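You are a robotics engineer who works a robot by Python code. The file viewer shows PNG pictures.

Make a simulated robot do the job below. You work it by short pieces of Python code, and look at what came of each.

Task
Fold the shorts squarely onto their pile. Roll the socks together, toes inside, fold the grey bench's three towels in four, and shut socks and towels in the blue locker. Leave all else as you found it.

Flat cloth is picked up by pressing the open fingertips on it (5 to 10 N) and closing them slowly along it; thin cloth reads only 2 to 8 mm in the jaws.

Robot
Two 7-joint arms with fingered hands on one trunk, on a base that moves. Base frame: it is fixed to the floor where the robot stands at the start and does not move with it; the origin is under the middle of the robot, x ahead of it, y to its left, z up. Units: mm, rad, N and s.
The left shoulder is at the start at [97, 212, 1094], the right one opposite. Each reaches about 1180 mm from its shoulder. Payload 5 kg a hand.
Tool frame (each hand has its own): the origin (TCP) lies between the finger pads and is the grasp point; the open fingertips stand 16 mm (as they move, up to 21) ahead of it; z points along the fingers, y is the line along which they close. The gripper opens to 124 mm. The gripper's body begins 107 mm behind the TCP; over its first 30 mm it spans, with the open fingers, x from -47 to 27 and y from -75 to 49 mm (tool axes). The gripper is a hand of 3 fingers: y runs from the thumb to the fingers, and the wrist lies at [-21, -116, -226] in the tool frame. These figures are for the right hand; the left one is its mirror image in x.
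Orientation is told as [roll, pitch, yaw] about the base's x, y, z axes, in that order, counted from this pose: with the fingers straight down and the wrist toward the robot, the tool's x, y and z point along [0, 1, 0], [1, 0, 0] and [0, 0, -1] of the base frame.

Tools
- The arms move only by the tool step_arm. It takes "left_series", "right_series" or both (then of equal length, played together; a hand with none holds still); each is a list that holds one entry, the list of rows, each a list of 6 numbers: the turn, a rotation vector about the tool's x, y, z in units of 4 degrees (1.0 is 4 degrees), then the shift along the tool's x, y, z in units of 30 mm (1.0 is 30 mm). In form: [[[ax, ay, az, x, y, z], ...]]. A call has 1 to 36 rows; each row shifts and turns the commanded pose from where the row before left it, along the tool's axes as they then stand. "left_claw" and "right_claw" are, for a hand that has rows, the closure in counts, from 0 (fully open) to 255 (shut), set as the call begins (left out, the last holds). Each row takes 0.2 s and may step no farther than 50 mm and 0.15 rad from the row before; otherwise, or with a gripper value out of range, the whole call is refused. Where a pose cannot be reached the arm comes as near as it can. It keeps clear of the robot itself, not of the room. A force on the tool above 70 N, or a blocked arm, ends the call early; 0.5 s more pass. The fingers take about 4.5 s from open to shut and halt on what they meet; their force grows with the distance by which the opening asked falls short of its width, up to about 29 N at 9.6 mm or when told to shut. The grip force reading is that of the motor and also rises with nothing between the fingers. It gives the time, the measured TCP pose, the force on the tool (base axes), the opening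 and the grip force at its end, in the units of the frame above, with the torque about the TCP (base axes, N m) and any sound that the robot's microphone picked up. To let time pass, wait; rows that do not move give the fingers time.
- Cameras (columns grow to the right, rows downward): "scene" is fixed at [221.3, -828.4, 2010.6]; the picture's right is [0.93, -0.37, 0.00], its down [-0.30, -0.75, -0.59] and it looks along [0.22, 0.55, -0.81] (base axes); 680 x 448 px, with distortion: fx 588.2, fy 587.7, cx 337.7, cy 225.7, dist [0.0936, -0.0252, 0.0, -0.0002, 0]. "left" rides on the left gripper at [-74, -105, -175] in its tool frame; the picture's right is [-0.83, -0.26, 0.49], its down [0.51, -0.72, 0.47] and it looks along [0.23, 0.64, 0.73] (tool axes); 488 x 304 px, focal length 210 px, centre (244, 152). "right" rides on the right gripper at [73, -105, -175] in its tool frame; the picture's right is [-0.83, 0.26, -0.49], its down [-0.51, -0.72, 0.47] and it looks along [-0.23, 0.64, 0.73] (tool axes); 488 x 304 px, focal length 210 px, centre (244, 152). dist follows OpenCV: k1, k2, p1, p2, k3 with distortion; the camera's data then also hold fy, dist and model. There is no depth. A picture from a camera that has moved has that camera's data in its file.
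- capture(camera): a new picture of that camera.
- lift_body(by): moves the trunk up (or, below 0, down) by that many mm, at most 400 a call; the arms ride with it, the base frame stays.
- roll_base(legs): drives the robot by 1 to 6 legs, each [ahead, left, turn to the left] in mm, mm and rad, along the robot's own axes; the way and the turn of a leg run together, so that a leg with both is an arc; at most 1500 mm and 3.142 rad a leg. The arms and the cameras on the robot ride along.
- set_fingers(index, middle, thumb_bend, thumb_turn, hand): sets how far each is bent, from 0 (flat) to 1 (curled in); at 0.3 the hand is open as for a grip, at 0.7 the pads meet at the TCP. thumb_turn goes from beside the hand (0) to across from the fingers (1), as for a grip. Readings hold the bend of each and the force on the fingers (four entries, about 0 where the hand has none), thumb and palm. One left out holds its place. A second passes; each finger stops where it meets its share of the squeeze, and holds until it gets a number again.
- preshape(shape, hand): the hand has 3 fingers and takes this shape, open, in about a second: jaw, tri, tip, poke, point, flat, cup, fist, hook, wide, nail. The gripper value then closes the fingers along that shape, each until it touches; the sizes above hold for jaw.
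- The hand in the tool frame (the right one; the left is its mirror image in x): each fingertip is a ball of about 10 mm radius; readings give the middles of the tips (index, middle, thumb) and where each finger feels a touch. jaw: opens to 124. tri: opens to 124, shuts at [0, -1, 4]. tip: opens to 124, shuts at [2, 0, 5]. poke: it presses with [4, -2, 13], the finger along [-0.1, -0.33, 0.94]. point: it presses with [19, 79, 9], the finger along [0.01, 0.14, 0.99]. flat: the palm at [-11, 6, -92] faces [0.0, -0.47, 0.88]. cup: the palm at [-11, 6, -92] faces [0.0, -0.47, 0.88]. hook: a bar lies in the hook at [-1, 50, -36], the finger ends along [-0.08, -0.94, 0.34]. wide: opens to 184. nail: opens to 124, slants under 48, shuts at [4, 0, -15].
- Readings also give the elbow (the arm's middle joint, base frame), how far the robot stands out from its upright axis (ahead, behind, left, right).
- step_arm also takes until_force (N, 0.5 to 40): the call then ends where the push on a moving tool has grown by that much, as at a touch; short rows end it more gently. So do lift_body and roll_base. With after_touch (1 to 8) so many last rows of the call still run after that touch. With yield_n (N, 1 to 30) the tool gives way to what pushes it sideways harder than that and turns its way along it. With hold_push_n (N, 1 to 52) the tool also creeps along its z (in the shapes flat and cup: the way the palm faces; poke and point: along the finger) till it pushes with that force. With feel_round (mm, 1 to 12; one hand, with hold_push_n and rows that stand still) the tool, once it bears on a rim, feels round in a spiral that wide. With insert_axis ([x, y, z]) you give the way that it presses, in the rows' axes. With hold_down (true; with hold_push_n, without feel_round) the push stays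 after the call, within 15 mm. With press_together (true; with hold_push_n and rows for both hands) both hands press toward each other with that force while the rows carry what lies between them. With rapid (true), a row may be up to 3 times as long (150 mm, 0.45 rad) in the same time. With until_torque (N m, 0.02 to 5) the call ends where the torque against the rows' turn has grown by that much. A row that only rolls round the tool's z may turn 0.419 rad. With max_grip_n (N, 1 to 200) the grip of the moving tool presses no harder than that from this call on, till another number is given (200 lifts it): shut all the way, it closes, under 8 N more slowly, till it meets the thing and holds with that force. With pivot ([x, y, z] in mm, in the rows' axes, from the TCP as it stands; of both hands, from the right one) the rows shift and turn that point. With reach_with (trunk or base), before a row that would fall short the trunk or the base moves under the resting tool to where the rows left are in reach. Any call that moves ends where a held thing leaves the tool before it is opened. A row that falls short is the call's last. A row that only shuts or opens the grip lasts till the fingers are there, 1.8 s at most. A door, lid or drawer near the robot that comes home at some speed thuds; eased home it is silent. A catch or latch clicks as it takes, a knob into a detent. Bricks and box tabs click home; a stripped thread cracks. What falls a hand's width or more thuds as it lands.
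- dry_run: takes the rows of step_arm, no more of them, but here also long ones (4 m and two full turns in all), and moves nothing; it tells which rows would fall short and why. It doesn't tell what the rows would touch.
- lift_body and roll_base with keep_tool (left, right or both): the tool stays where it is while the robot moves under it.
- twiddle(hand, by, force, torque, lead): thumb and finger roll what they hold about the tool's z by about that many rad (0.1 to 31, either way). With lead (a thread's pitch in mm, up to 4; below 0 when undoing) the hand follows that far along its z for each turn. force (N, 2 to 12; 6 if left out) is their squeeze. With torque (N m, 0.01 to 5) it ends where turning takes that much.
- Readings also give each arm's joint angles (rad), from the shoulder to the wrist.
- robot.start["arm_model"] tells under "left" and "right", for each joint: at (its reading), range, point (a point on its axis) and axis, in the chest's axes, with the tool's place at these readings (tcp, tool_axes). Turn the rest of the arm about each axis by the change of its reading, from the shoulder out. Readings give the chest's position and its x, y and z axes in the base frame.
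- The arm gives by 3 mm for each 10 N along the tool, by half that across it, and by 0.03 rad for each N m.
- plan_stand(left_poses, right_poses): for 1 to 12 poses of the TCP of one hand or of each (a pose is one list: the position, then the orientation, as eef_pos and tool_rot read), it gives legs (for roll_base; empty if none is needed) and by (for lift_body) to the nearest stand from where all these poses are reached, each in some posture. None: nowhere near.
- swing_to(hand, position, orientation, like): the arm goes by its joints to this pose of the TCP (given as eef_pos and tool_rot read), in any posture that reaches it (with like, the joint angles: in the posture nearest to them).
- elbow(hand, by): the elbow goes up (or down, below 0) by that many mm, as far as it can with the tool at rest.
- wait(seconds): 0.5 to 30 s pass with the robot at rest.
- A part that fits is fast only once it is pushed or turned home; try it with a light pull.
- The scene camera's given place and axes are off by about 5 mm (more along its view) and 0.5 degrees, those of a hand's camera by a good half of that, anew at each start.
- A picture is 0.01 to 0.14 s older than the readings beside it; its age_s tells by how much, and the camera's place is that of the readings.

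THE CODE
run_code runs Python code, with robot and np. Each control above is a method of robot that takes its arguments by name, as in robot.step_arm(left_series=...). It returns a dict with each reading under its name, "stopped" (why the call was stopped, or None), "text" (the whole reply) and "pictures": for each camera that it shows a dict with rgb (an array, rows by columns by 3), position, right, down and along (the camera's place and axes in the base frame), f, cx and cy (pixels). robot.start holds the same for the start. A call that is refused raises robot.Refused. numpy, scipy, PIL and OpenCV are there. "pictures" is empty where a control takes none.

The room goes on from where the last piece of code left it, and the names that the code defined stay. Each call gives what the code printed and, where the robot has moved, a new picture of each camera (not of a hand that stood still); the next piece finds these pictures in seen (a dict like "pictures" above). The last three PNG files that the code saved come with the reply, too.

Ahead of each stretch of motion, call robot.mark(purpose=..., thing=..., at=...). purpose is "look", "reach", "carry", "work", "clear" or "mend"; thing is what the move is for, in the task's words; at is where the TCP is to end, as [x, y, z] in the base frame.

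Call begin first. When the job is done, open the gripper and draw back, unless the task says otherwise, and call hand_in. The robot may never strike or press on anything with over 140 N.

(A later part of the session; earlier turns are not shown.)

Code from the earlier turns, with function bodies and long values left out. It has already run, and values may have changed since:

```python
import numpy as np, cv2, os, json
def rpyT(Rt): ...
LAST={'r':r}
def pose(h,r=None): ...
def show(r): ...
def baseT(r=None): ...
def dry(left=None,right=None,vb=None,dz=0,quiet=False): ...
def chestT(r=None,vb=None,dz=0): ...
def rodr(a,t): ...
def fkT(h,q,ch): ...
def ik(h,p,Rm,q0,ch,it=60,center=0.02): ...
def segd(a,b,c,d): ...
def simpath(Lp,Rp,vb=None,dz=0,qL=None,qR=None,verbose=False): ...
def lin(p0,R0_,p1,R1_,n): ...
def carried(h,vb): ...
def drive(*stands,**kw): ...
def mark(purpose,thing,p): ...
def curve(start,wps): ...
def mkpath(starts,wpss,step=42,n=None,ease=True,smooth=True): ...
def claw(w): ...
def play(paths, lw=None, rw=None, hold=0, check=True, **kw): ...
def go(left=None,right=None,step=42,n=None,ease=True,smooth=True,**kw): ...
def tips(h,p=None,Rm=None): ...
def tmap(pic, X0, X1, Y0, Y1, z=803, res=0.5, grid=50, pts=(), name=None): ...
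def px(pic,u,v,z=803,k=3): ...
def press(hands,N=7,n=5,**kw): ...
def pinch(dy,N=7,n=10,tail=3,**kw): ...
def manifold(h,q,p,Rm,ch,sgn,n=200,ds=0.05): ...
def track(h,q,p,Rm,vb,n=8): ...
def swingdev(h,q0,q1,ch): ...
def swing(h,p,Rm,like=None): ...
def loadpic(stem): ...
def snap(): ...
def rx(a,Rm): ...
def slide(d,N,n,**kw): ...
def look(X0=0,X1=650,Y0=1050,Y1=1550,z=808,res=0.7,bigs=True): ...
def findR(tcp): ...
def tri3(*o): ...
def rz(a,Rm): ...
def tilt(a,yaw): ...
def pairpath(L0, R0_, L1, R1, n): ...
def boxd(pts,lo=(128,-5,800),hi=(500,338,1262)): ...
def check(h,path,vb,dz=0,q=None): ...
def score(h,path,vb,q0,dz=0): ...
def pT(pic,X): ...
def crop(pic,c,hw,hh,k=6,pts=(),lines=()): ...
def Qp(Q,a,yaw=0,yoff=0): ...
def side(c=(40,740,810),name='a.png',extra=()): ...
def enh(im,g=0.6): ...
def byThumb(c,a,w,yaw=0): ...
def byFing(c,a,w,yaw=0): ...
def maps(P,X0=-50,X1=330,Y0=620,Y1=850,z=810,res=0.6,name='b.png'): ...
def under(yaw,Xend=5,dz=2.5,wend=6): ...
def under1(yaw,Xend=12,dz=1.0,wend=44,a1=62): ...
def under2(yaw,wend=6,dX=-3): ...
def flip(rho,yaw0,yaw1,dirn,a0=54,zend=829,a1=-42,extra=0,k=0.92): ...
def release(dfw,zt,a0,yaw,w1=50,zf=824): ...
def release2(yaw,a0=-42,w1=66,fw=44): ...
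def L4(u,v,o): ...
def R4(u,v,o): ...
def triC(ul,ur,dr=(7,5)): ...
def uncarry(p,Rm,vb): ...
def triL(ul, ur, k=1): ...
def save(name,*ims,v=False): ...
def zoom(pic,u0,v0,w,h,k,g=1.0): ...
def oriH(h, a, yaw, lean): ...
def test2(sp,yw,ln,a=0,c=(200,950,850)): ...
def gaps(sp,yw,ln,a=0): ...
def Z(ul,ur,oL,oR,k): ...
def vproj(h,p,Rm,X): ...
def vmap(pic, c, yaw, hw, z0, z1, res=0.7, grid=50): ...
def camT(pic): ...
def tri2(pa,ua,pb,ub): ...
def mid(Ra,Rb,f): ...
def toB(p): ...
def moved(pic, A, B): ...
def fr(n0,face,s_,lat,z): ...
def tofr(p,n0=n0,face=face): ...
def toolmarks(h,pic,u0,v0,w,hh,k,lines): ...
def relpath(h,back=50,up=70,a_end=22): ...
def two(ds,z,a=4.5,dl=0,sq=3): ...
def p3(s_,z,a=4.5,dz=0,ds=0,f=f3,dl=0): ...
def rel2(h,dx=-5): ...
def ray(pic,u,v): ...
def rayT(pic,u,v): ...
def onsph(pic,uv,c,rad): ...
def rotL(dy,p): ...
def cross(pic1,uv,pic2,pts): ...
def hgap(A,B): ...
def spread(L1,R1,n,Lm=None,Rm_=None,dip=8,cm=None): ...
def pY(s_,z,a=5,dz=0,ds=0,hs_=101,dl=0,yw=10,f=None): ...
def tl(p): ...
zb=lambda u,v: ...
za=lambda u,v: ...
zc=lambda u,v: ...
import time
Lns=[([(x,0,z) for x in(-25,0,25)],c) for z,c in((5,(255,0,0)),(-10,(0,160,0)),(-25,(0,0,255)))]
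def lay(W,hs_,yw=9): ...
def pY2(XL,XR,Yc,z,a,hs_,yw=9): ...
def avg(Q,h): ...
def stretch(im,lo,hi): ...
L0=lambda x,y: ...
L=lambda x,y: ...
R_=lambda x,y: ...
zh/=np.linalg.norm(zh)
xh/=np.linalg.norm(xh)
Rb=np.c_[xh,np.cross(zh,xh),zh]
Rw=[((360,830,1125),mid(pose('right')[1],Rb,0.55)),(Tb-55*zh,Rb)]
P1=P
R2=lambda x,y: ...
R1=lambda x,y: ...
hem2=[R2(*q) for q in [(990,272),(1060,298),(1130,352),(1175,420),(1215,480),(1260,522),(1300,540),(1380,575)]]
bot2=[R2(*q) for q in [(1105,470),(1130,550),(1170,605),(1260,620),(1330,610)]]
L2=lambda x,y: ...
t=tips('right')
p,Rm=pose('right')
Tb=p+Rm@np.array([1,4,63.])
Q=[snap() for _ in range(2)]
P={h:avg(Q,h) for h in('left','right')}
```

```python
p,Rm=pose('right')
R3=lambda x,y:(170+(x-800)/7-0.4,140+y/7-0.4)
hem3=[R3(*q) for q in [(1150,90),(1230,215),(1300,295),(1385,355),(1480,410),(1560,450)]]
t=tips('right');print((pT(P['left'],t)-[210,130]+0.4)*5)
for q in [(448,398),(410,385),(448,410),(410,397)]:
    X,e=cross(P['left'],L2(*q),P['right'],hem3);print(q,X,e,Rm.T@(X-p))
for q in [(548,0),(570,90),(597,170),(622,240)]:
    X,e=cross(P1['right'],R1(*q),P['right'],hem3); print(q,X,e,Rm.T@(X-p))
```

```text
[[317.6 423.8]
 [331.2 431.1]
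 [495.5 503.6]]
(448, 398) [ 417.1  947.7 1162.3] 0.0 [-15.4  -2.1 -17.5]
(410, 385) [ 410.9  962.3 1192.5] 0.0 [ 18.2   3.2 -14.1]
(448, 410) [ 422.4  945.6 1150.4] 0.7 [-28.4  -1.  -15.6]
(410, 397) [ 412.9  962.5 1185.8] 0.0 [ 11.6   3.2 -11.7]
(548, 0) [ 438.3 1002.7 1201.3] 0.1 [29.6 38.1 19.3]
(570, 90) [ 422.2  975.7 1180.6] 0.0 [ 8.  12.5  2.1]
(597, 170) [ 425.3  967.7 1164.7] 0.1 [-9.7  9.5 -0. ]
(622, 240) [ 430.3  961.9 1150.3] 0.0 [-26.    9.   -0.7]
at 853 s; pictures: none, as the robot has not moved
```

```python
q=p+Rm@np.array([-1,2,3.])
play({'right':[(p+(q-p)*f,Rm) for f in (0.4,0.8,1)]},rw=0,hold=5)
Q=[snap() for _ in range(2)]
P={h:avg(Q,h) for h in('left','right')}
save('a.png',stretch(zoom(P['left'],210,130,160,130,5),60,255),stretch(toolmarks('right',P['right'],170,140,114,93,7,Lns),40,250))
print(LAST['r']['right_fingertips'])
```

```text
t 854.6 stopped: None base [-319.9 1014.3] -7.8 chest z 1299.2
  L [ 416.1 1008.5 1270.3] rpy [-10.2 -14.8 -35.8] F [-0.4  0.5 -1.1] w 0.0 g 29.4 ff [0.0, 0.1, 0.0, 0.0, 0.0, 0.0] elb [ 113.9 1539.6 1361. ]
  R [ 416.   971.7 1169.3] rpy [ 68.6 -17.1   9.6] F [ 0.1 -1.4  0. ] w 0.0 g 28.7 ff [0.0, 0.0, 0.0, 0.0, 0.0, 0.0] elb [   4.   430.2 1199.1]
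  > right joints allow a turn about the tool's z of: [3.142, -3.142]
[[6.2, 8.9, 6.0], [-16.9, 4.8, 4.3], [-1.8, -12.8, 3.8]]
at 856 s; pictures: scene, right, a.png
```

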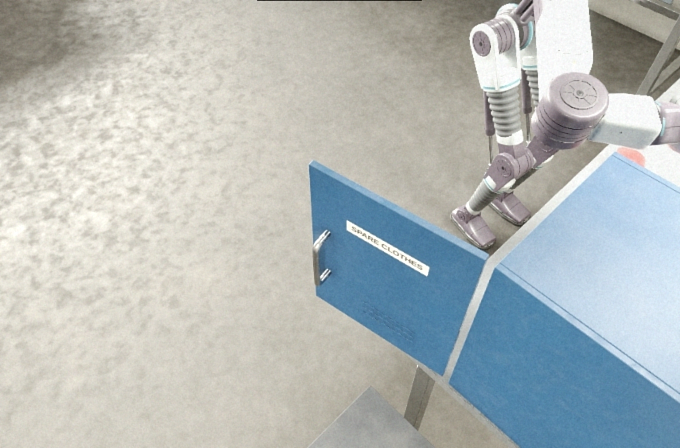

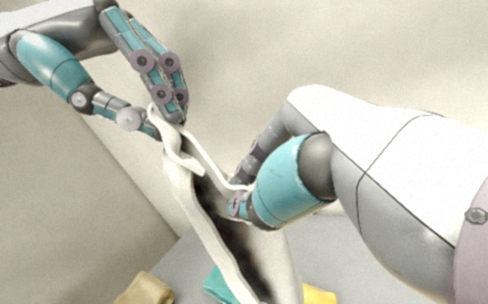

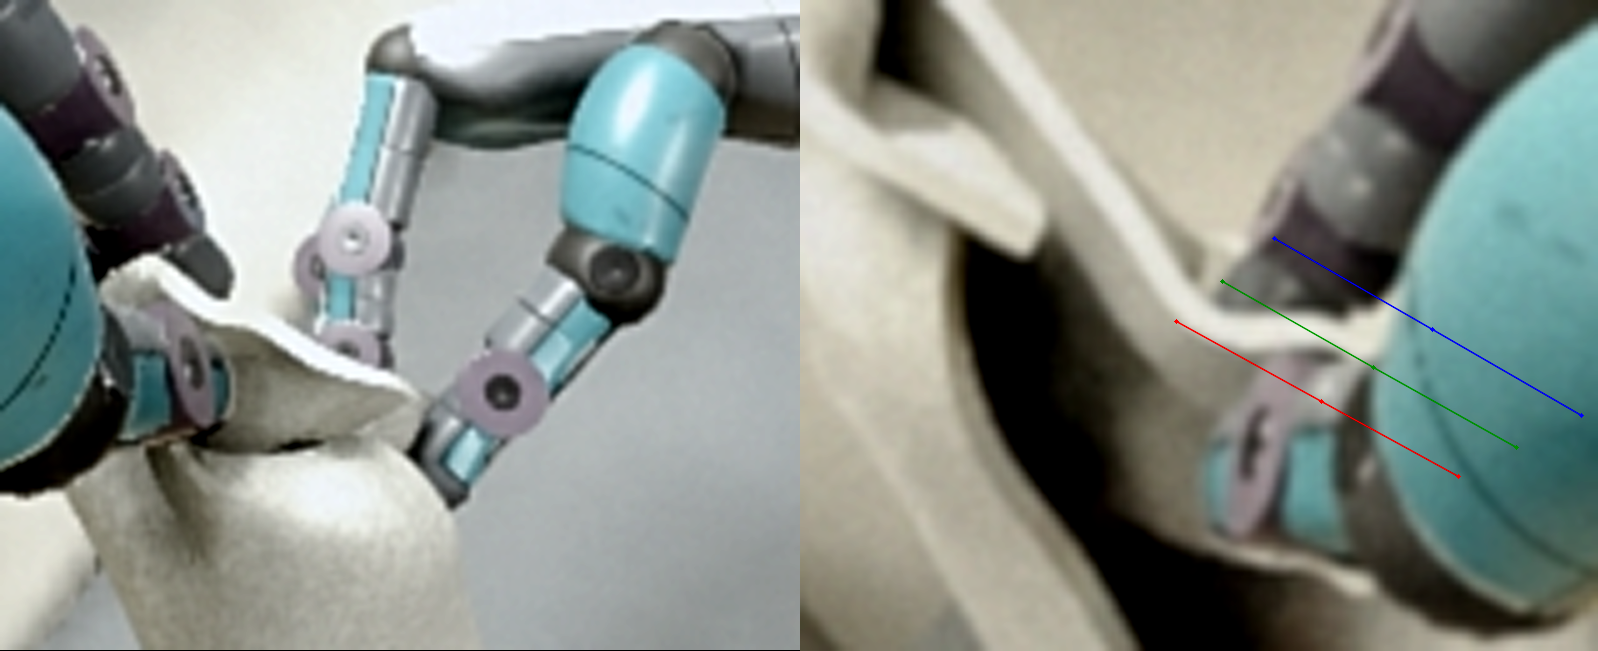

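```python
L1=((420,975,1310),oriH('left',20,-32,22));R1_=((415,870,1272),oriH('right',22,22,45))
pl,pr=spread(L1,R1_,10,dip=0)
print([(round(np.linalg.norm(a[0]-b[0])),hgap(a,b)[0]) for a,b in zip(pl,pr)])
check('left',pl[4::5],baseT(),q=LAST['r']['left_joint angles']);check('right',pr[4::5]+[((415,860,1290),oriH('right',28,30,30))],baseT(),q=LAST['r']['right_joint angles'])
check('left',[((400,1050,1290),oriH('left',20,-28,28)),((345,1075,1170),oriH('left',10,-15,52)),((330,1030,1110),oriH('left',0,-5,72)),((358,890,1135),oriH('left',0,-2,74))],baseT(),q=LAST['r']['left_joint angles'])
```

```text
[(108, 55), (108, 57), (109, 59), (109, 61), (110, 63), (110, 64), (111, 64), (111, 65), (112, 65), (112, 65)]
   l [ 418.2  995.1 1294.1] [2.05, 0.93, -1.31, 1.95, 1.36, -0.95, 0.8] err 0 0.0 elb [ 123.5 1533.9 1330.5] locker 841
   l [ 420.  975. 1310.] [1.98, 0.9, -1.21, 1.96, 1.28, -0.96, 0.95] err 0 0.0 elb [ 134.  1523.6 1309.9] locker 831
   r [ 415.4  917.5 1216.7] [1.93, 0.91, -1.55, 1.87, 1.9, -0.26, 0.64] err 0 0.0 elb [ -22.8  399.9 1282.2] locker 149
   r [ 415.  870. 1272.] [2.02, 0.96, -1.47, 1.89, 1.62, -0.51, 0.89] err 0 0.0 elb [ -43.9  386.8 1312.9] locker 163
   r [ 415  860 1290] [1.95, 0.95, -1.31, 1.9, 1.54, -0.62, 0.68] err 0 0.0 elb [ -38.9  389.4 1296.9] locker 161
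   l [ 400 1050 1290] [2.0, 1.11, -1.3, 2.06, 1.34, -0.83, 1.01] err 0 0.0 elb [  64.3 1591.5 1311.4] locker 904
   l [ 345 1075 1170] [1.66, 1.3, -1.27, 2.21, 1.26, -0.51, 1.34] err 0 0.0 elb [ -15.  1641.5 1254.3] locker 943
   l [ 330 1030 1110] [1.3, 1.22, -1.14, 2.19, 0.98, -0.23, 1.7] err 0 0.0 elb [ -12.1 1627.9 1184.4] locker 922
   l [ 358  890 1135] [1.14, 0.79, -0.85, 2.14, 0.68, -0.61, 1.84] err 0 0.0 elb [  67.3 1499.1 1047.9] locker 779
at 856 s; pictures: none, as the robot has not moved
```

```python
mark('work','white towel',(415,860,1290))
play({'left':pl,'right':pr})
p,Rm=pose('left')
Lw=[(p-Rm[:,2]*8,Rm),(p-Rm[:,2]*40+[0,15,0],Rm),((385,1055,1290),oriH('left',18,-26,30)),((340,1070,1185),oriH('left',10,-15,52)),((330,1030,1120),oriH('left',0,-5,72))]
pr0=pose('right')
Rw=[pr0,pr0,((415,866,1280),oriH('right',24,25,39)),((415,862,1287),oriH('right',27,28,33)),((415,860,1290),oriH('right',28,30,30))]
Rw=[(np.array(a,float)+[0,0,0.01*i],b) for i,(a,b) in enumerate(Rw,1)]
pp=mkpath([pose('left'),pose('right')],[Lw,Rw],step=26)
pp=[[pose('left')]*3+pp[0],[pose('right')]*3+pp[1]]
print(len(pp[0]),min(hgap(a,b)[0] for a,b in zip(*pp)))
mark('reach','white towel',(358,890,1135))
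play({'left':pp[0],'right':pp[1]},lw=30,hold=2)
time.sleep(2.5)
Q=[snap() for _ in range(3)]
P={h:avg(Q,h) for h in('left','right')}
save('a.png',zoom(P['left'],0,0,488,304,2,1.8),zoom(P['right'],0,0,488,304,2,1.6),v=True)
```

```text
t 858.1 stopped: None base [-319.9 1014.3] -7.8 chest z 1299.0
  L [ 419.  973. 1310.] rpy [-23.4 -18.3 -24.3] F [-1.4 -4.8 -0.6] w 0.0 g 28.4 ff [0.0, 0.0, 0.0, 0.0, 0.1, 0.1] elb [ 121.8 1532.1 1358. ]
  R [ 414.4  870.7 1272.6] rpy [ 47.4 -15.6   5.7] F [ 1.   4.9 -0.3] w 0.0 g 29.1 ff [0.1, 0.0, 0.0, 0.1, 0.1, 0.0] elb [ -60.3  413.4 1463. ]
  > left joints allow a turn about the tool's z of: [3.491, -2.967]
  > right joints allow a turn about the tool's z of: [0.349, -3.316]
22 63
t 864.7 stopped: None base [-319.9 1014.3] -7.8 chest z 1297.2
  L [ 330.9 1032.3 1119.7] rpy [-71.9   0.1  -5. ] F [-0.5  1.5  1.6] w 29.6 g 0.0 ff [0.0, 0.0, 0.0, 0.1, 0.1, 0.0] elb [  -5.6 1632.6 1215.9]
  R [ 414.9  859.7 1289.9] rpy [ 33.  -23.6  15.5] F [ 0.1 -1.  -1.1] w 0.0 g 29.2 ff [0.0, 0.0, 0.1, 0.0, 0.1, 0.0] elb [ -68.3  412.6 1471.1]
  > left joints allow a turn about the tool's z of: [6.283, -2.793]
  > right joints allow a turn about the tool's z of: [0.175, -3.316]
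at 870 s; pictures: scene, right, left, a.png
```

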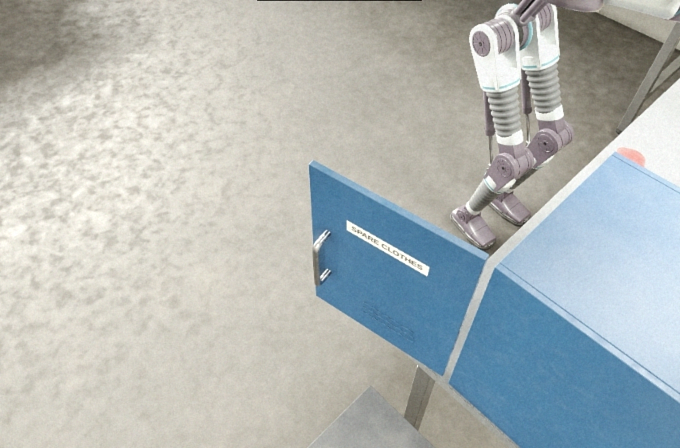

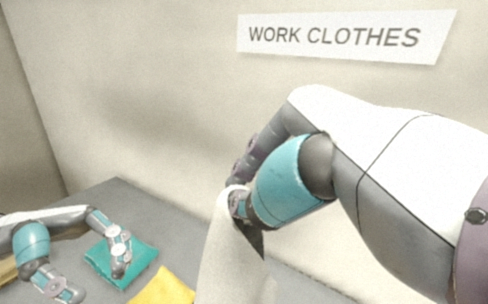

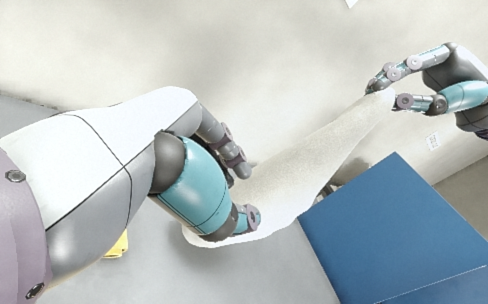

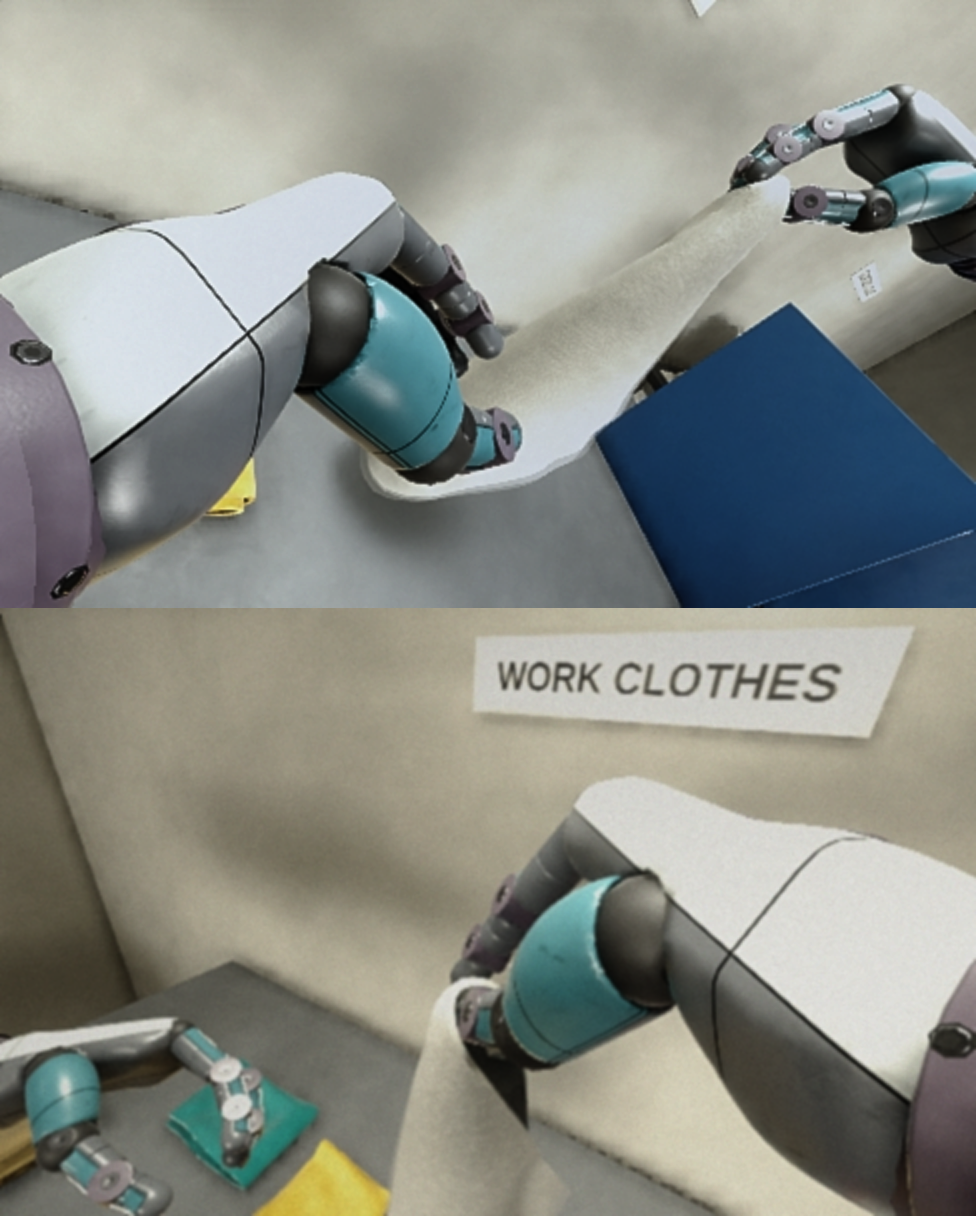

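```python
save('a.png',stretch(zoom(P['right'],180,170,130,134,7),60,220))
save('b.png',stretch(zoom(P['left'],170,70,250,190,5),150,255))
```

```text
at 870 s; pictures: a.png, b.png
```

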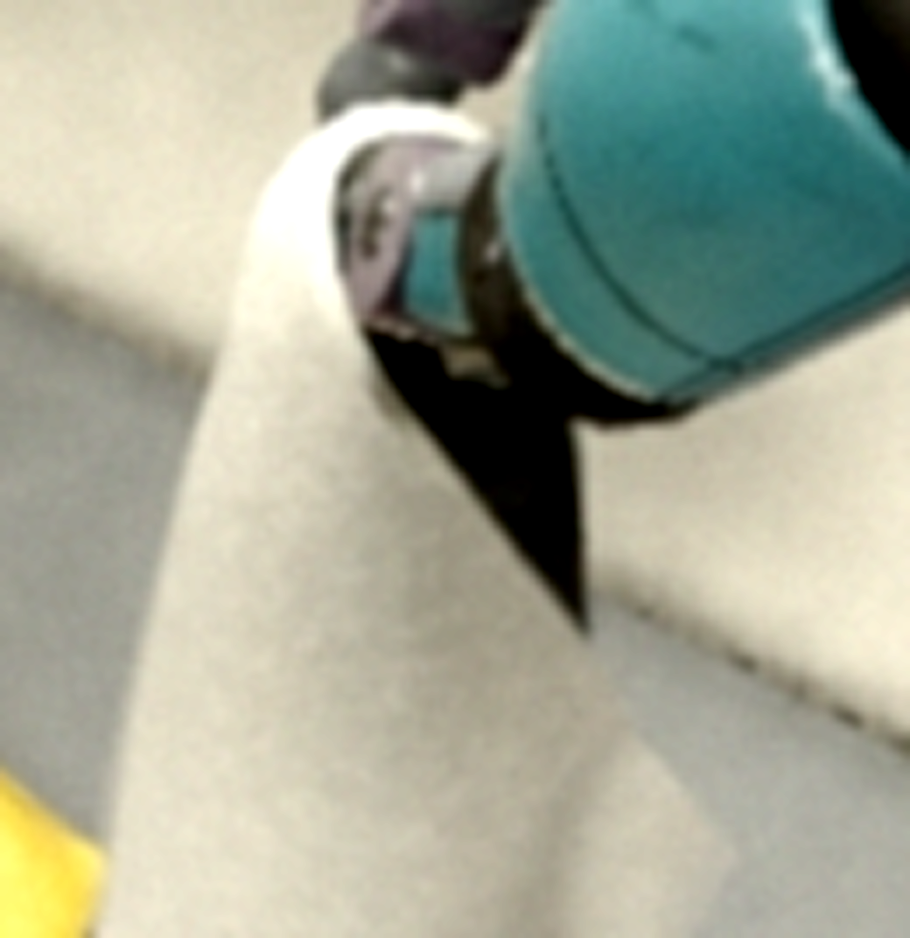

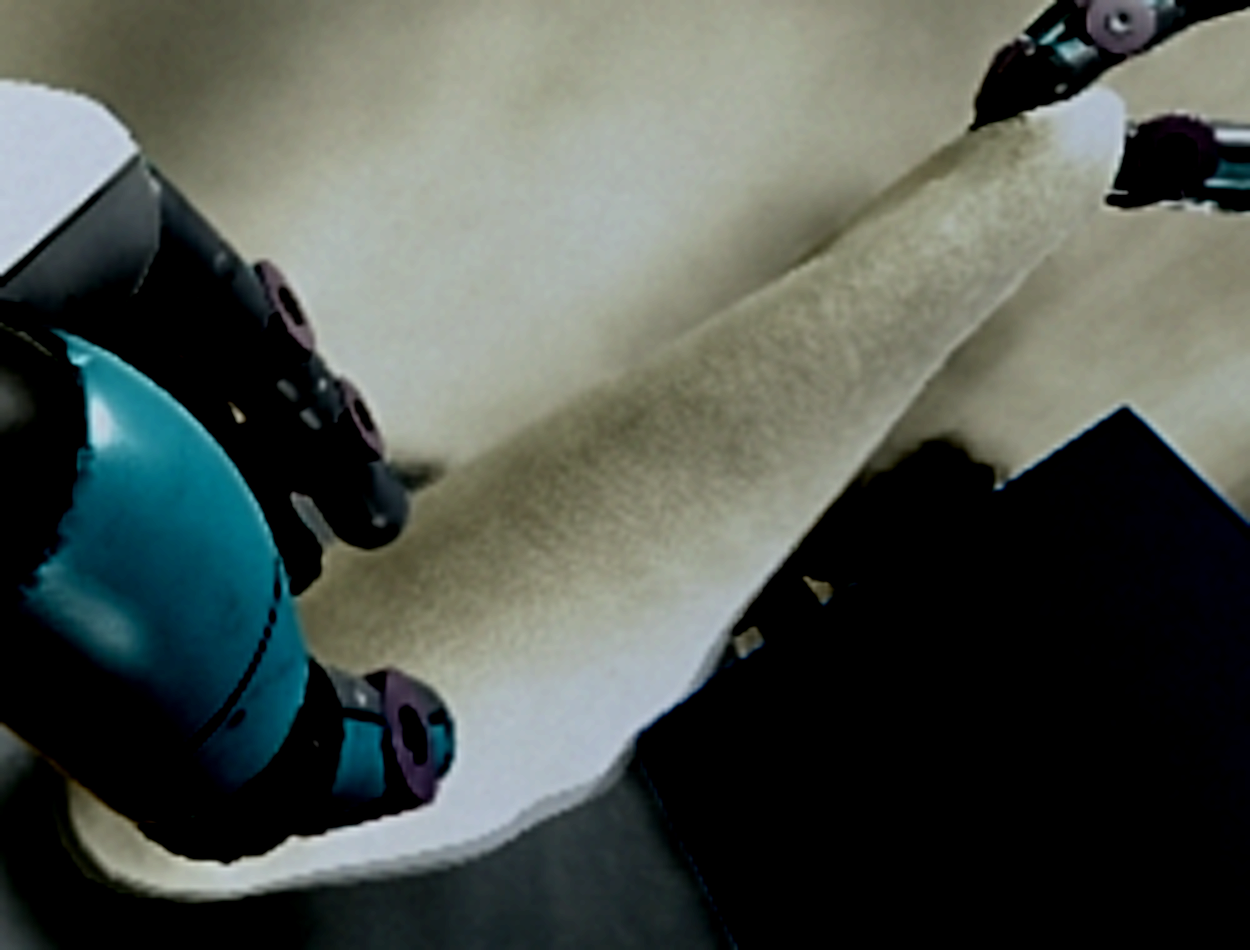

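```python
Rw=[((415,855,1290),oriH('right',12,15,-5)),((415,850,1290),oriH('right',2,8,-45))]
check('right',Rw,baseT(),q=LAST['r']['right_joint angles'])
print(dry(right=Rw),hgap(pose('left'),(np.array(Rw[-1][0]),Rw[-1][1])),hgap((np.array((370,880,1110)),pose('left')[1]),(np.array(Rw[-1][0]),Rw[-1][1])))
mark('work','white towel',Rw[-1][0])
go(right=Rw,n=18,hold=2)
time.sleep(2.5)
Q=[snap() for _ in range(3)]
P={h:avg(Q,h) for h in('left','right')}
save('a.png',stretch(zoom(P['left'],170,70,250,190,4),120,255),stretch(zoom(P['right'],60,130,220,174,4),60,240),v=True)
```

```text
r [ 415  855 1290] [2.39, 0.75, -1.68, 1.92, 1.25, -1.1, 0.87] err 0 0.0 elb [   4.5  451.4 1442.6] locker 246
   r [ 415  850 1290] [2.44, 0.44, -1.77, 1.84, 1.02, -1.69, 0.76] err 0 0.0 elb [  83.8  573.  1488.2] locker 329
every row is in reach
every row is in reach (165, 13, 14) (80, 14, 13)
t 877.2 stopped: None base [-319.9 1014.5] -7.8 chest z 1299.0
  L [ 331.1 1032.3 1120. ] rpy [-71.9   0.   -5. ] F [-0.7  1.7  1.1] w 29.6 g 0.1 ff [0.0, 0.0, 0.0, 0.0, 0.0, 0.0] elb [  -5.3 1631.3 1216.9]
  R [ 415.   850.4 1289.9] rpy [-44.9  -1.5   9.2] F [-0.3  0.5 -0.3] w 0.0 g 28.9 ff [0.0, 0.0, 0.1, 0.0, 0.0, 0.0] elb [  48.3  607.8 1571.2]
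  > right joints allow a turn about the tool's z of: [1.92, -2.793]
at 883 s; pictures: scene, right, a.png
```

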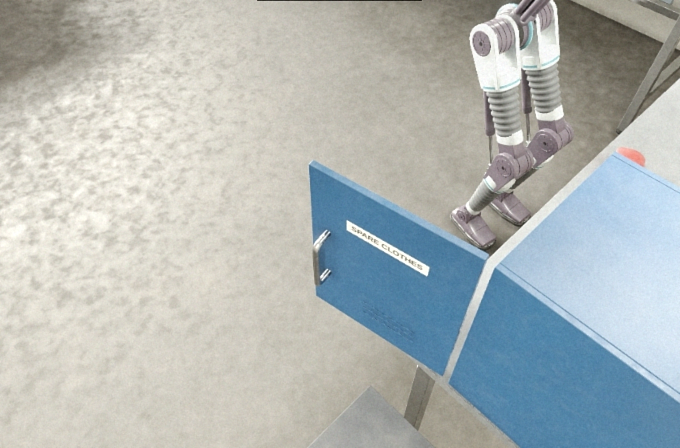

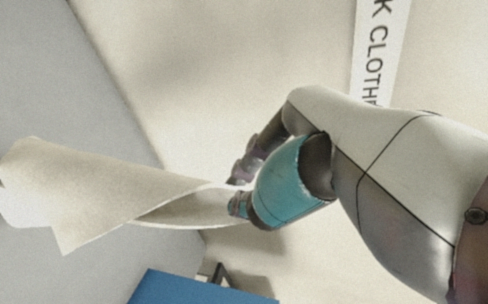

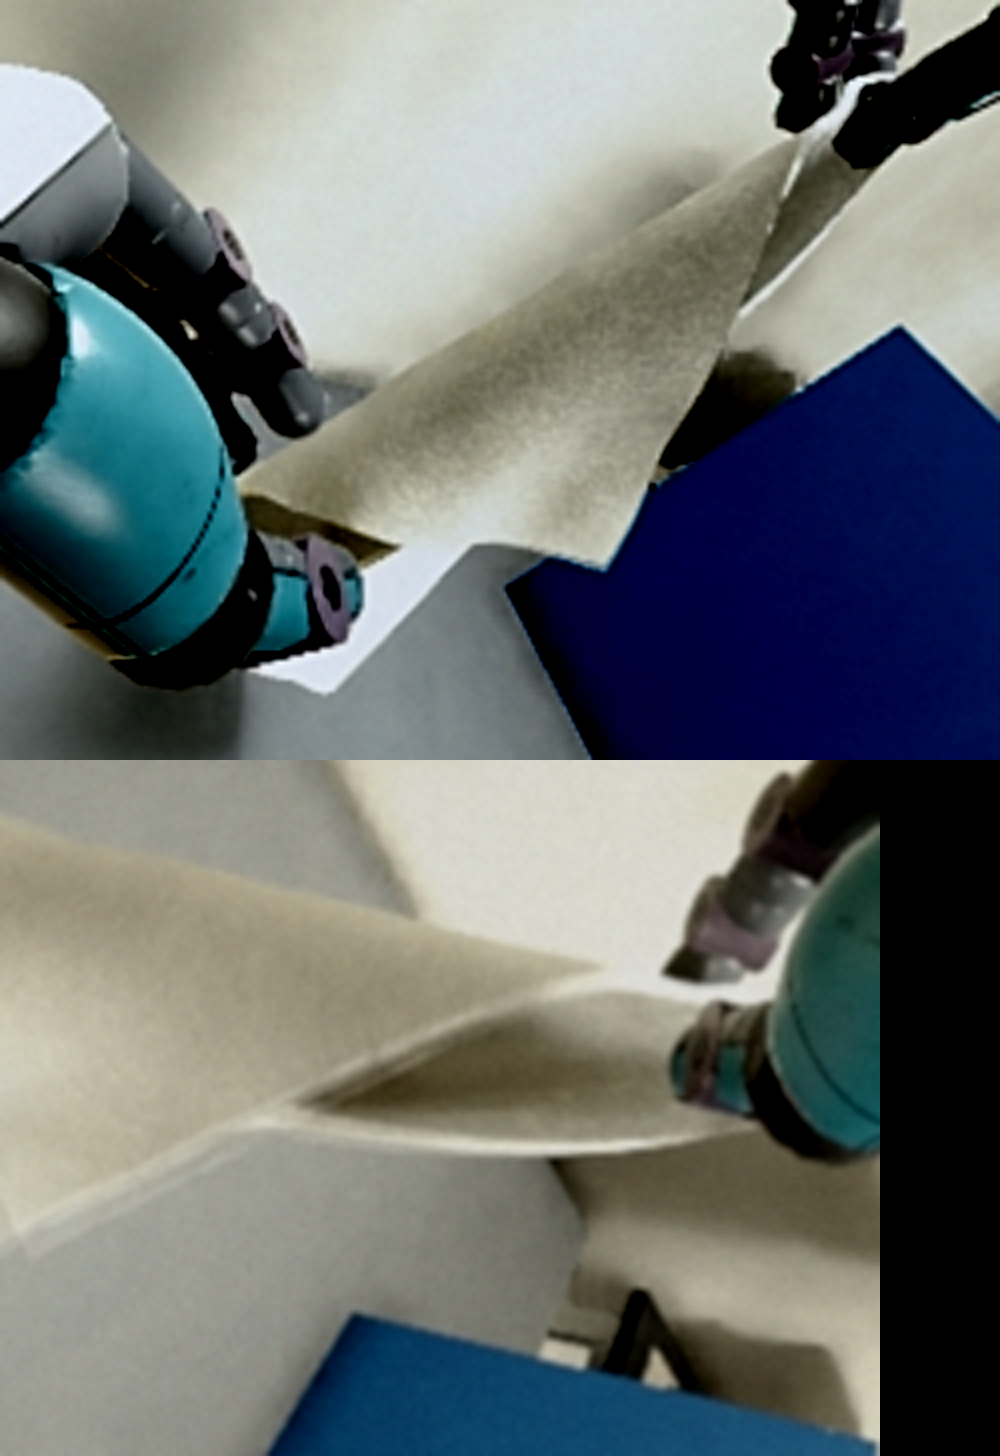

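```python
time.sleep(2.5)
P=snap()
save('a.png',stretch(zoom(P['left'],220,90,190,160,5),120,255),stretch(zoom(P['right'],0,120,170,160,5),60,240))
```

```text
at 886 s; pictures: a.png
```

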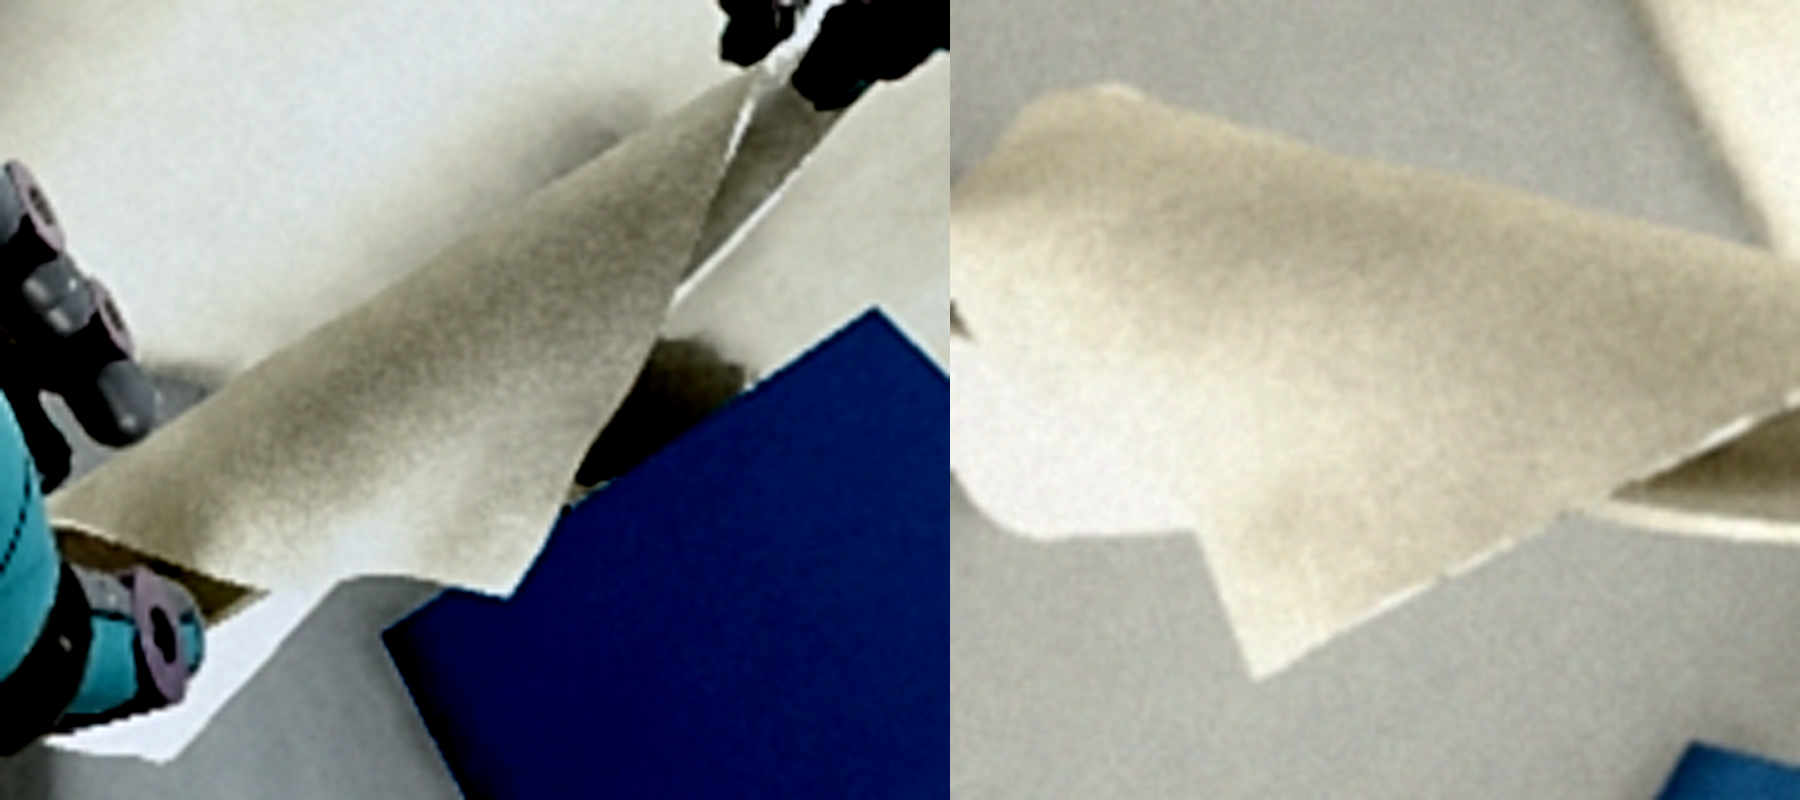

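```python
L=lambda x,y:(220+x/5-0.4,90+y/5-0.4);R_=lambda x,y:((x-950)/5-0.4,120+y/5-0.4)
C,e=tri2(P['left'],L(510,600),P['right'],R_(1257,680));print(C,e,np.linalg.norm(C-pose('right')[0]))
hemR=[R_(*q) for q in [(1257,680),(1450,570),(1600,490),(1800,390),(2100,300)]]
for q in [(550,530),(590,450),(660,335),(720,180)]: print('hem',cross(P['left'],L(*q),P['right'],hemR))
botR=[R_(*q) for q in [(1257,680),(1200,530),(1130,430),(1050,370),(970,335),(950,300)]]
for q in [(440,588),(360,574),(265,592),(150,550),(55,520)]: print('bot',cross(P['left'],L(*q),P['right'],botR))
print('lowcorner',tri2(P['left'],L(165,762),P['right'],R_(990,520)))
```

```text
[ 328.7  837.  1110.3] [0.9, 0.9] 199.689494888729
hem (array([ 338.2,  848.1, 1138.1]), 0.1)
hem (array([ 347.9,  859.7, 1165.7]), 0.0)
hem (array([ 358. ,  876.4, 1204.3]), 0.1)
hem (array([ 380.9,  883.2, 1242.6]), 0.1)
bot (array([ 340.1,  853.7, 1097.8]), 0.1)
bot (array([ 350.6,  877.9, 1086.1]), 0.1)
bot (array([ 350.9,  911.5, 1071. ]), 0.0)
bot (array([ 372.5,  912.9, 1038.7]), 12.8)
bot (array([ 390.7,  912.8, 1009.8]), 26.6)
lowcorner (array([355.1, 815.6, 926.5]), [0.3, 0.3])
at 886 s; pictures: none, as the robot has not moved
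```

```python
qR=LAST['r']['right_joint angles'];qL=LAST['r']['left_joint angles'];print(qR,qL)
for Yh in (800,900):
  for lam,a in ((-45,2),(-25,10),(-10,10)):
    out=[]
    for psi in (-20,-40,-60,-80,-100):
        t=dry(right=[((400,Yh,1280),oriH('right',a,psi/2,lam)),((400,Yh,1280),oriH('right',a,psi,lam))],quiet=True)
        out.append((psi,'fall short' not in t))
    print(Yh,lam,a,out)
```

```text
[2.649, 0.365, -2.033, 1.836, 1.18, -1.491, 0.866] [1.497, 1.248, -1.342, 2.19, 0.864, -0.185, 1.861]
800 -45 2 [(-20, True), (-40, True), (-60, True), (-80, False), (-100, False)]
800 -25 10 [(-20, True), (-40, True), (-60, True), (-80, True), (-100, True)]
800 -10 10 [(-20, True), (-40, True), (-60, True), (-80, True), (-100, True)]
900 -45 2 [(-20, True), (-40, True), (-60, True), (-80, False), (-100, False)]
900 -25 10 [(-20, True), (-40, True), (-60, True), (-80, True), (-100, False)]
900 -10 10 [(-20, True), (-40, True), (-60, True), (-80, True), (-100, True)]
at 898 s; pictures: scene
```

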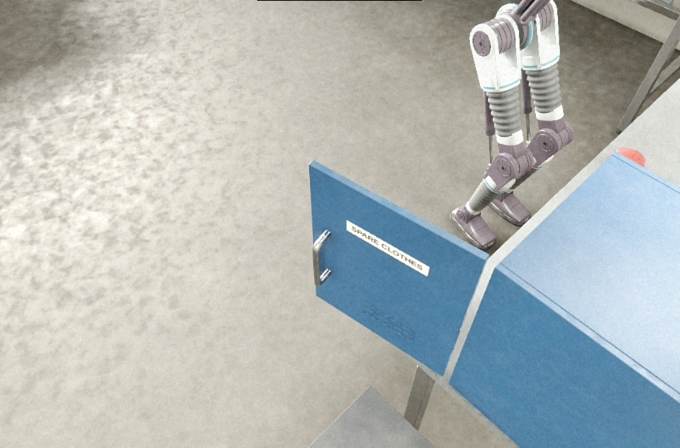

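```python
Rw=[((408,835,1285),oriH('right',6,-42,-34)),((400,820,1280),oriH('right',10,-92,-24))]
Lw=[((325,1020,1135),oriH('left',0,14,69)),((322,995,1150),oriH('left',0,35,66))]
Lb=((395,890,1115),oriH('left',0,40,66))
pp=mkpath([pose('left'),pose('right')],[Lw,Rw],n=24)
print(len(pp[0]),[hgap(a,b)[0] for a,b in zip(*pp)][::3],hgap((np.array(Lb[0]),Lb[1]),pp[1][-1]))
print(dry(left=pp[0][1::2]+[Lb],right=pp[1][1::2]+[pp[1][-1]]))
check('right',pp[1][3::4],baseT(),q=qR);check('left',pp[0][7::8]+[Lb],baseT(),q=qL)
```

```text
24 [161, 151, 165, 177, 191, 191, 190, 188] (130, 10, 0)
every row is in reach
every row is in reach
   r [ 413.1  845.9 1288.5] [2.5, 0.36, -1.87, 1.76, 1.13, -1.76, 0.97] err 0 0.0 elb [  84.7  606.7 1519.7] locker 375
   r [ 410.6  840.4 1286.7] [2.53, 0.29, -1.95, 1.64, 1.28, -1.85, 1.19] err 0 0.0 elb [  90.   639.6 1535.5] locker 409
   r [ 407.9  834.9 1285. ] [2.57, 0.22, -2.04, 1.51, 1.46, -1.91, 1.39] err 0 0.0 elb [  91.6  669.6 1550. ] locker 439
   r [ 405.2  829.5 1283.2] [2.59, 0.15, -2.14, 1.4, 1.62, -1.98, 1.6] err 0 0.0 elb [  95.1  700.6 1558.1] locker 465
   r [ 402.4  824.2 1281.4] [2.62, 0.08, -2.27, 1.28, 1.84, -2.01, 1.8] err 0 0.0 elb [  94.8  732.6 1568. ] locker 491
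   r [ 400.  820. 1280.] [2.65, 0.02, -2.42, 1.2, 2.05, -2.01, 1.94] err 0 0.0 elb [  92.3  760.  1576.4] locker 512
   l [ 326.7 1025.4 1129.7] [1.02, 1.14, -0.78, 2.33, 0.53, -0.59, 2.1] err 0 0.0 elb [ -23.7 1614.6 1125.7] locker 890
   l [ 323.6 1012.7 1140.4] [0.85, 0.86, -0.54, 2.45, 0.33, -1.07, 2.09] err 0 0.0 elb [ -15.8 1540.9 1013.3] locker 834
   l [ 322.  995. 1150.] [0.82, 0.54, -0.52, 2.49, 0.05, -1.48, 1.99] err 0 0.0 elb [   1.7 1415.7  924. ] locker 767
   l [ 395  890 1115] [0.85, 0.2, -0.6, 2.21, -0.25, -1.43, 1.89] err 0 0.0 elb [  10.3 1257.9  880.5] locker 642
at 901 s; pictures: scene
```

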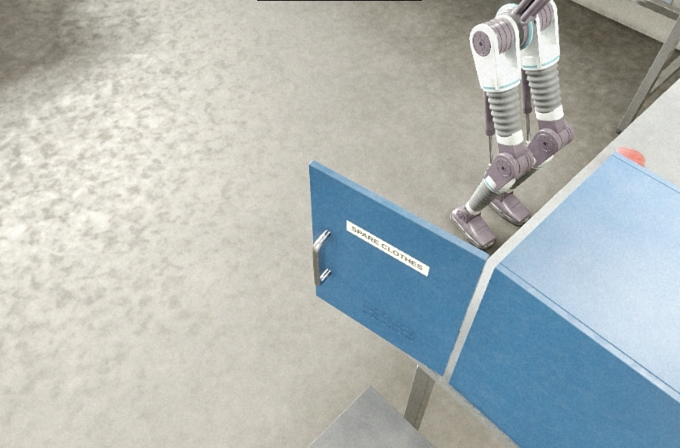

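```python
Rw=[((408,835,1295),oriH('right',6,-42,-33)),((400,820,1300),oriH('right',10,-92,-22))]
Lw=[((330,1020,1140),oriH('left',0,10,69)),((332,1000,1168),oriH('left',0,25,65))]
pp=mkpath([pose('left'),pose('right')],[Lw,Rw],n=26)
mark('reach','white towel',(390,890,1140))
play({'left':pp[0],'right':pp[1]},hold=2)
time.sleep(2.6)
P=snap()
save('a.png',zoom(P['left'],0,0,488,304,2,1.8),zoom(P['right'],0,0,488,304,2,1.6),v=True)
```

```text
t 908.2 stopped: None base [-319.8 1014.4] -7.8 chest z 1298.7
  L [ 332.2 1000.1 1168. ] rpy [-65.3  -0.1  25. ] F [0.1 1.  0.7] w 29.6 g 0.0 ff [0.0, 0.0, 0.0, 0.0, 0.0, 0.0] elb [  54.5 1566.4 1135.1]
  R [ 400.3  820.1 1300. ] rpy [-22.3  -9.3 -88.1] F [-0.3  0.1 -1.1] w 0.0 g 29.1 ff [0.1, 0.0, 0.0, 0.0, 0.1, 0.1] elb [  84.6  756.1 1585.9]
  > left joints allow a turn about the tool's z of: [6.283, -1.222]
  > right joints allow a turn about the tool's z of: [0.0, -3.491]
at 909 s; pictures: scene, right, left, a.png
```

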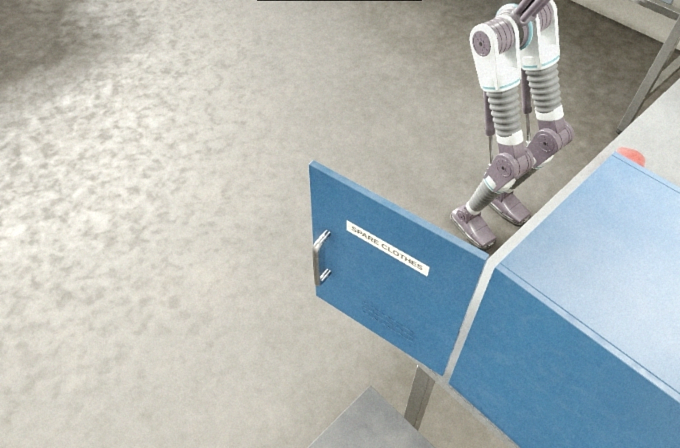

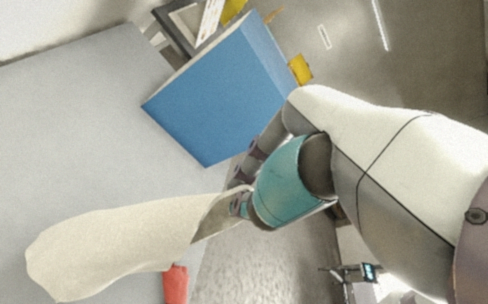

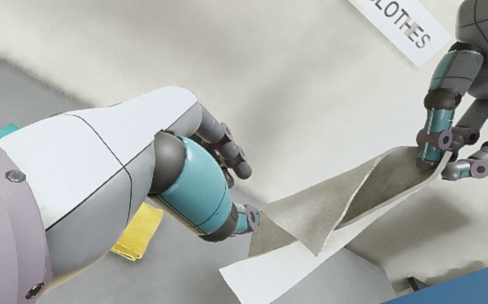

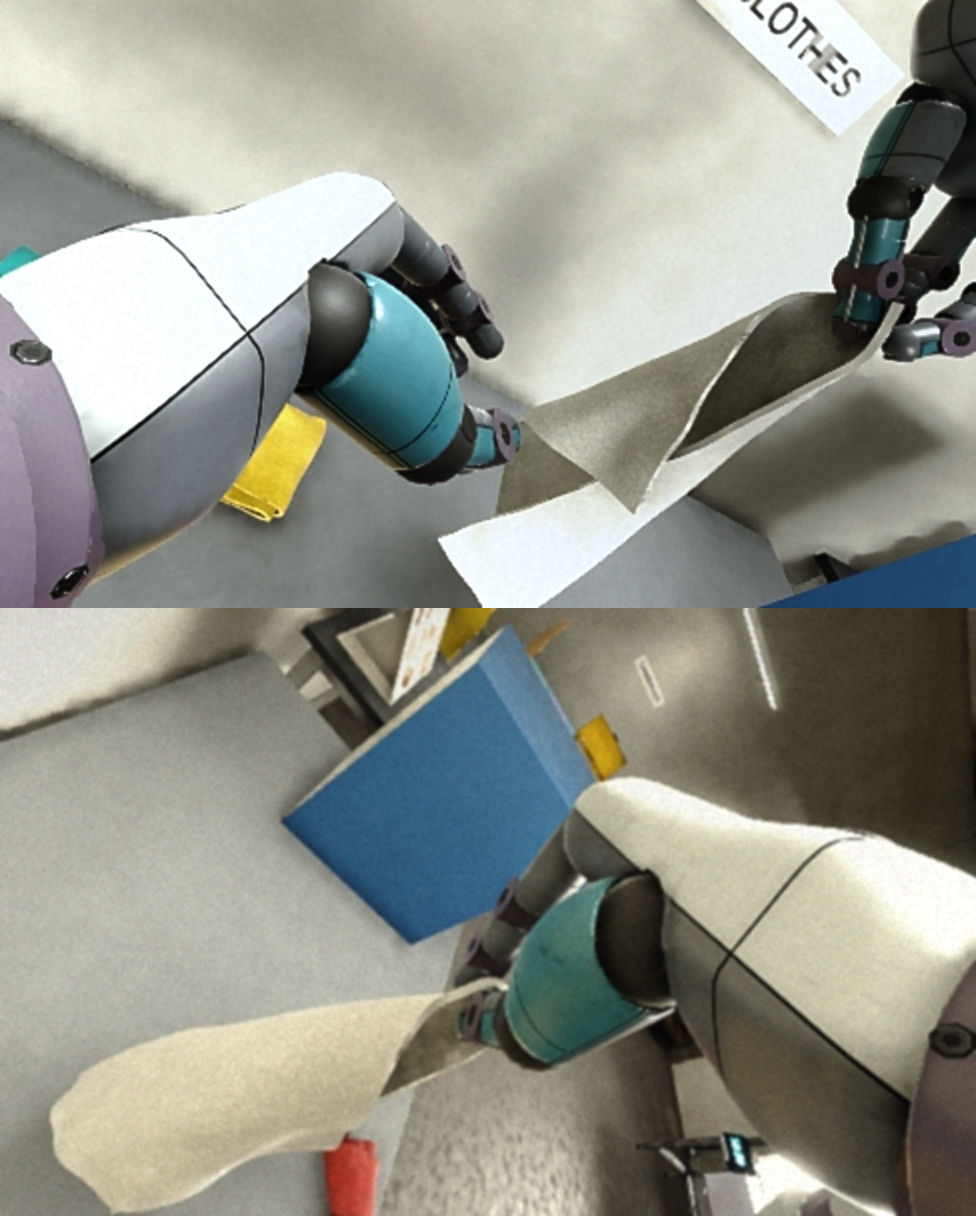

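```python
time.sleep(2.6)
P=snap()
save('a.png',stretch(zoom(P['left'],250,135,170,150,5),60,255),stretch(zoom(P['right'],70,170,170,134,5),60,240))
```

```text
at 909 s; pictures: a.png
```

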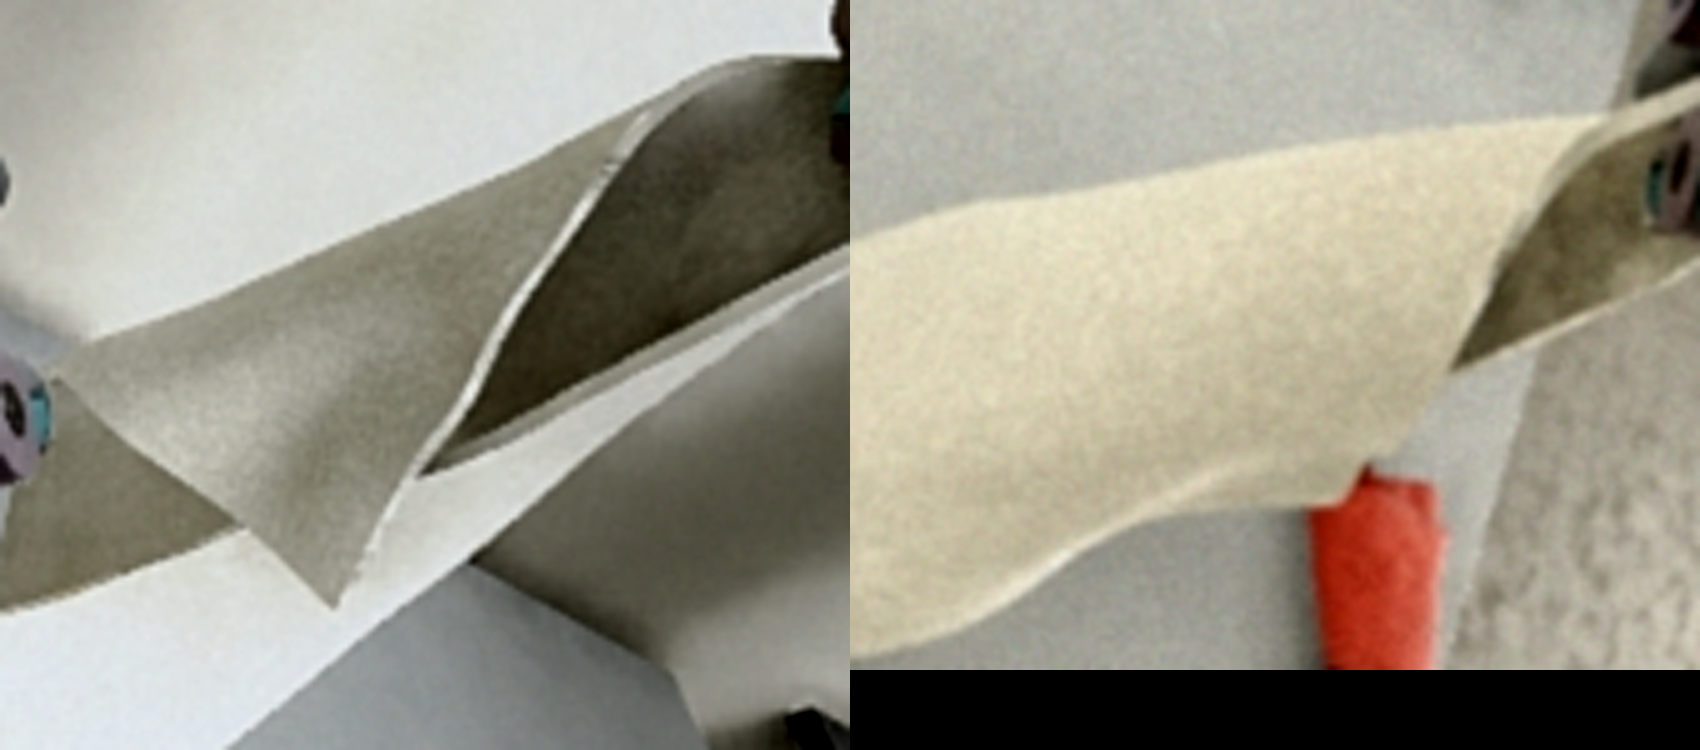

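```python
L=lambda x,y:(250+x/5-0.4,135+y/5-0.4);R_=lambda x,y:(70+(x-850)/5-0.4,170+y/5-0.4)
C,e=tri2(P['left'],L(335,610),P['right'],R_(1342,505));print(C,e,np.linalg.norm(C-pose('right')[0]))
hemR=[R_(*q) for q in [(1342,505),(1375,462),(1410,430),(1450,372),(1495,270),(1560,170),(1610,122)]]
for q in [(365,555),(415,475),(470,390),(515,305),(610,165)]: print('hem',cross(P['left'],L(*q),P['right'],hemR))
botR=[R_(*q) for q in [(1342,505),(1250,505),(1150,520),(1060,570),(960,630),(850,660)]]
for q in [(290,567),(245,527),(150,460),(55,375)]: print('bot',cross(P['left'],L(*q),P['right'],botR))
lh=[R_(*q) for q in [(1700,260),(1570,320),(1455,372),(1300,440)]]
for q in [(800,275),(620,375),(430,470)]: print('long',cross(P['left'],L(*q),P['right'],lh))
```

```text
[ 341.4  855.3 1127.1] [0.3, 0.3] 186.04021076050074
hem (array([ 349.6,  857.1, 1141.6]), 0.0)
hem (array([ 361.6,  858.2, 1163.6]), 0.1)
hem (array([ 373.6,  859.4, 1187.3]), 0.1)
hem (array([ 385.3,  862.5, 1209.1]), 0.0)
hem (array([ 407. ,  860.9, 1246.4]), 0.1)
bot (array([ 356.1,  859.8, 1117.6]), 0.1)
bot (array([ 370. ,  866.2, 1108.8]), 0.1)
bot (array([ 391.6,  887.5, 1092.9]), 0.1)
bot (array([ 418.9,  914.2, 1079.3]), 0.9)
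long (array([ 374.6,  832.7, 1259.8]), 0.1)
long (array([ 371.5,  838.6, 1215.1]), 0.1)
long (array([ 369.9,  847.1, 1161. ]), 0.1)
at 909 s; pictures: none, as the robot has not moved
```

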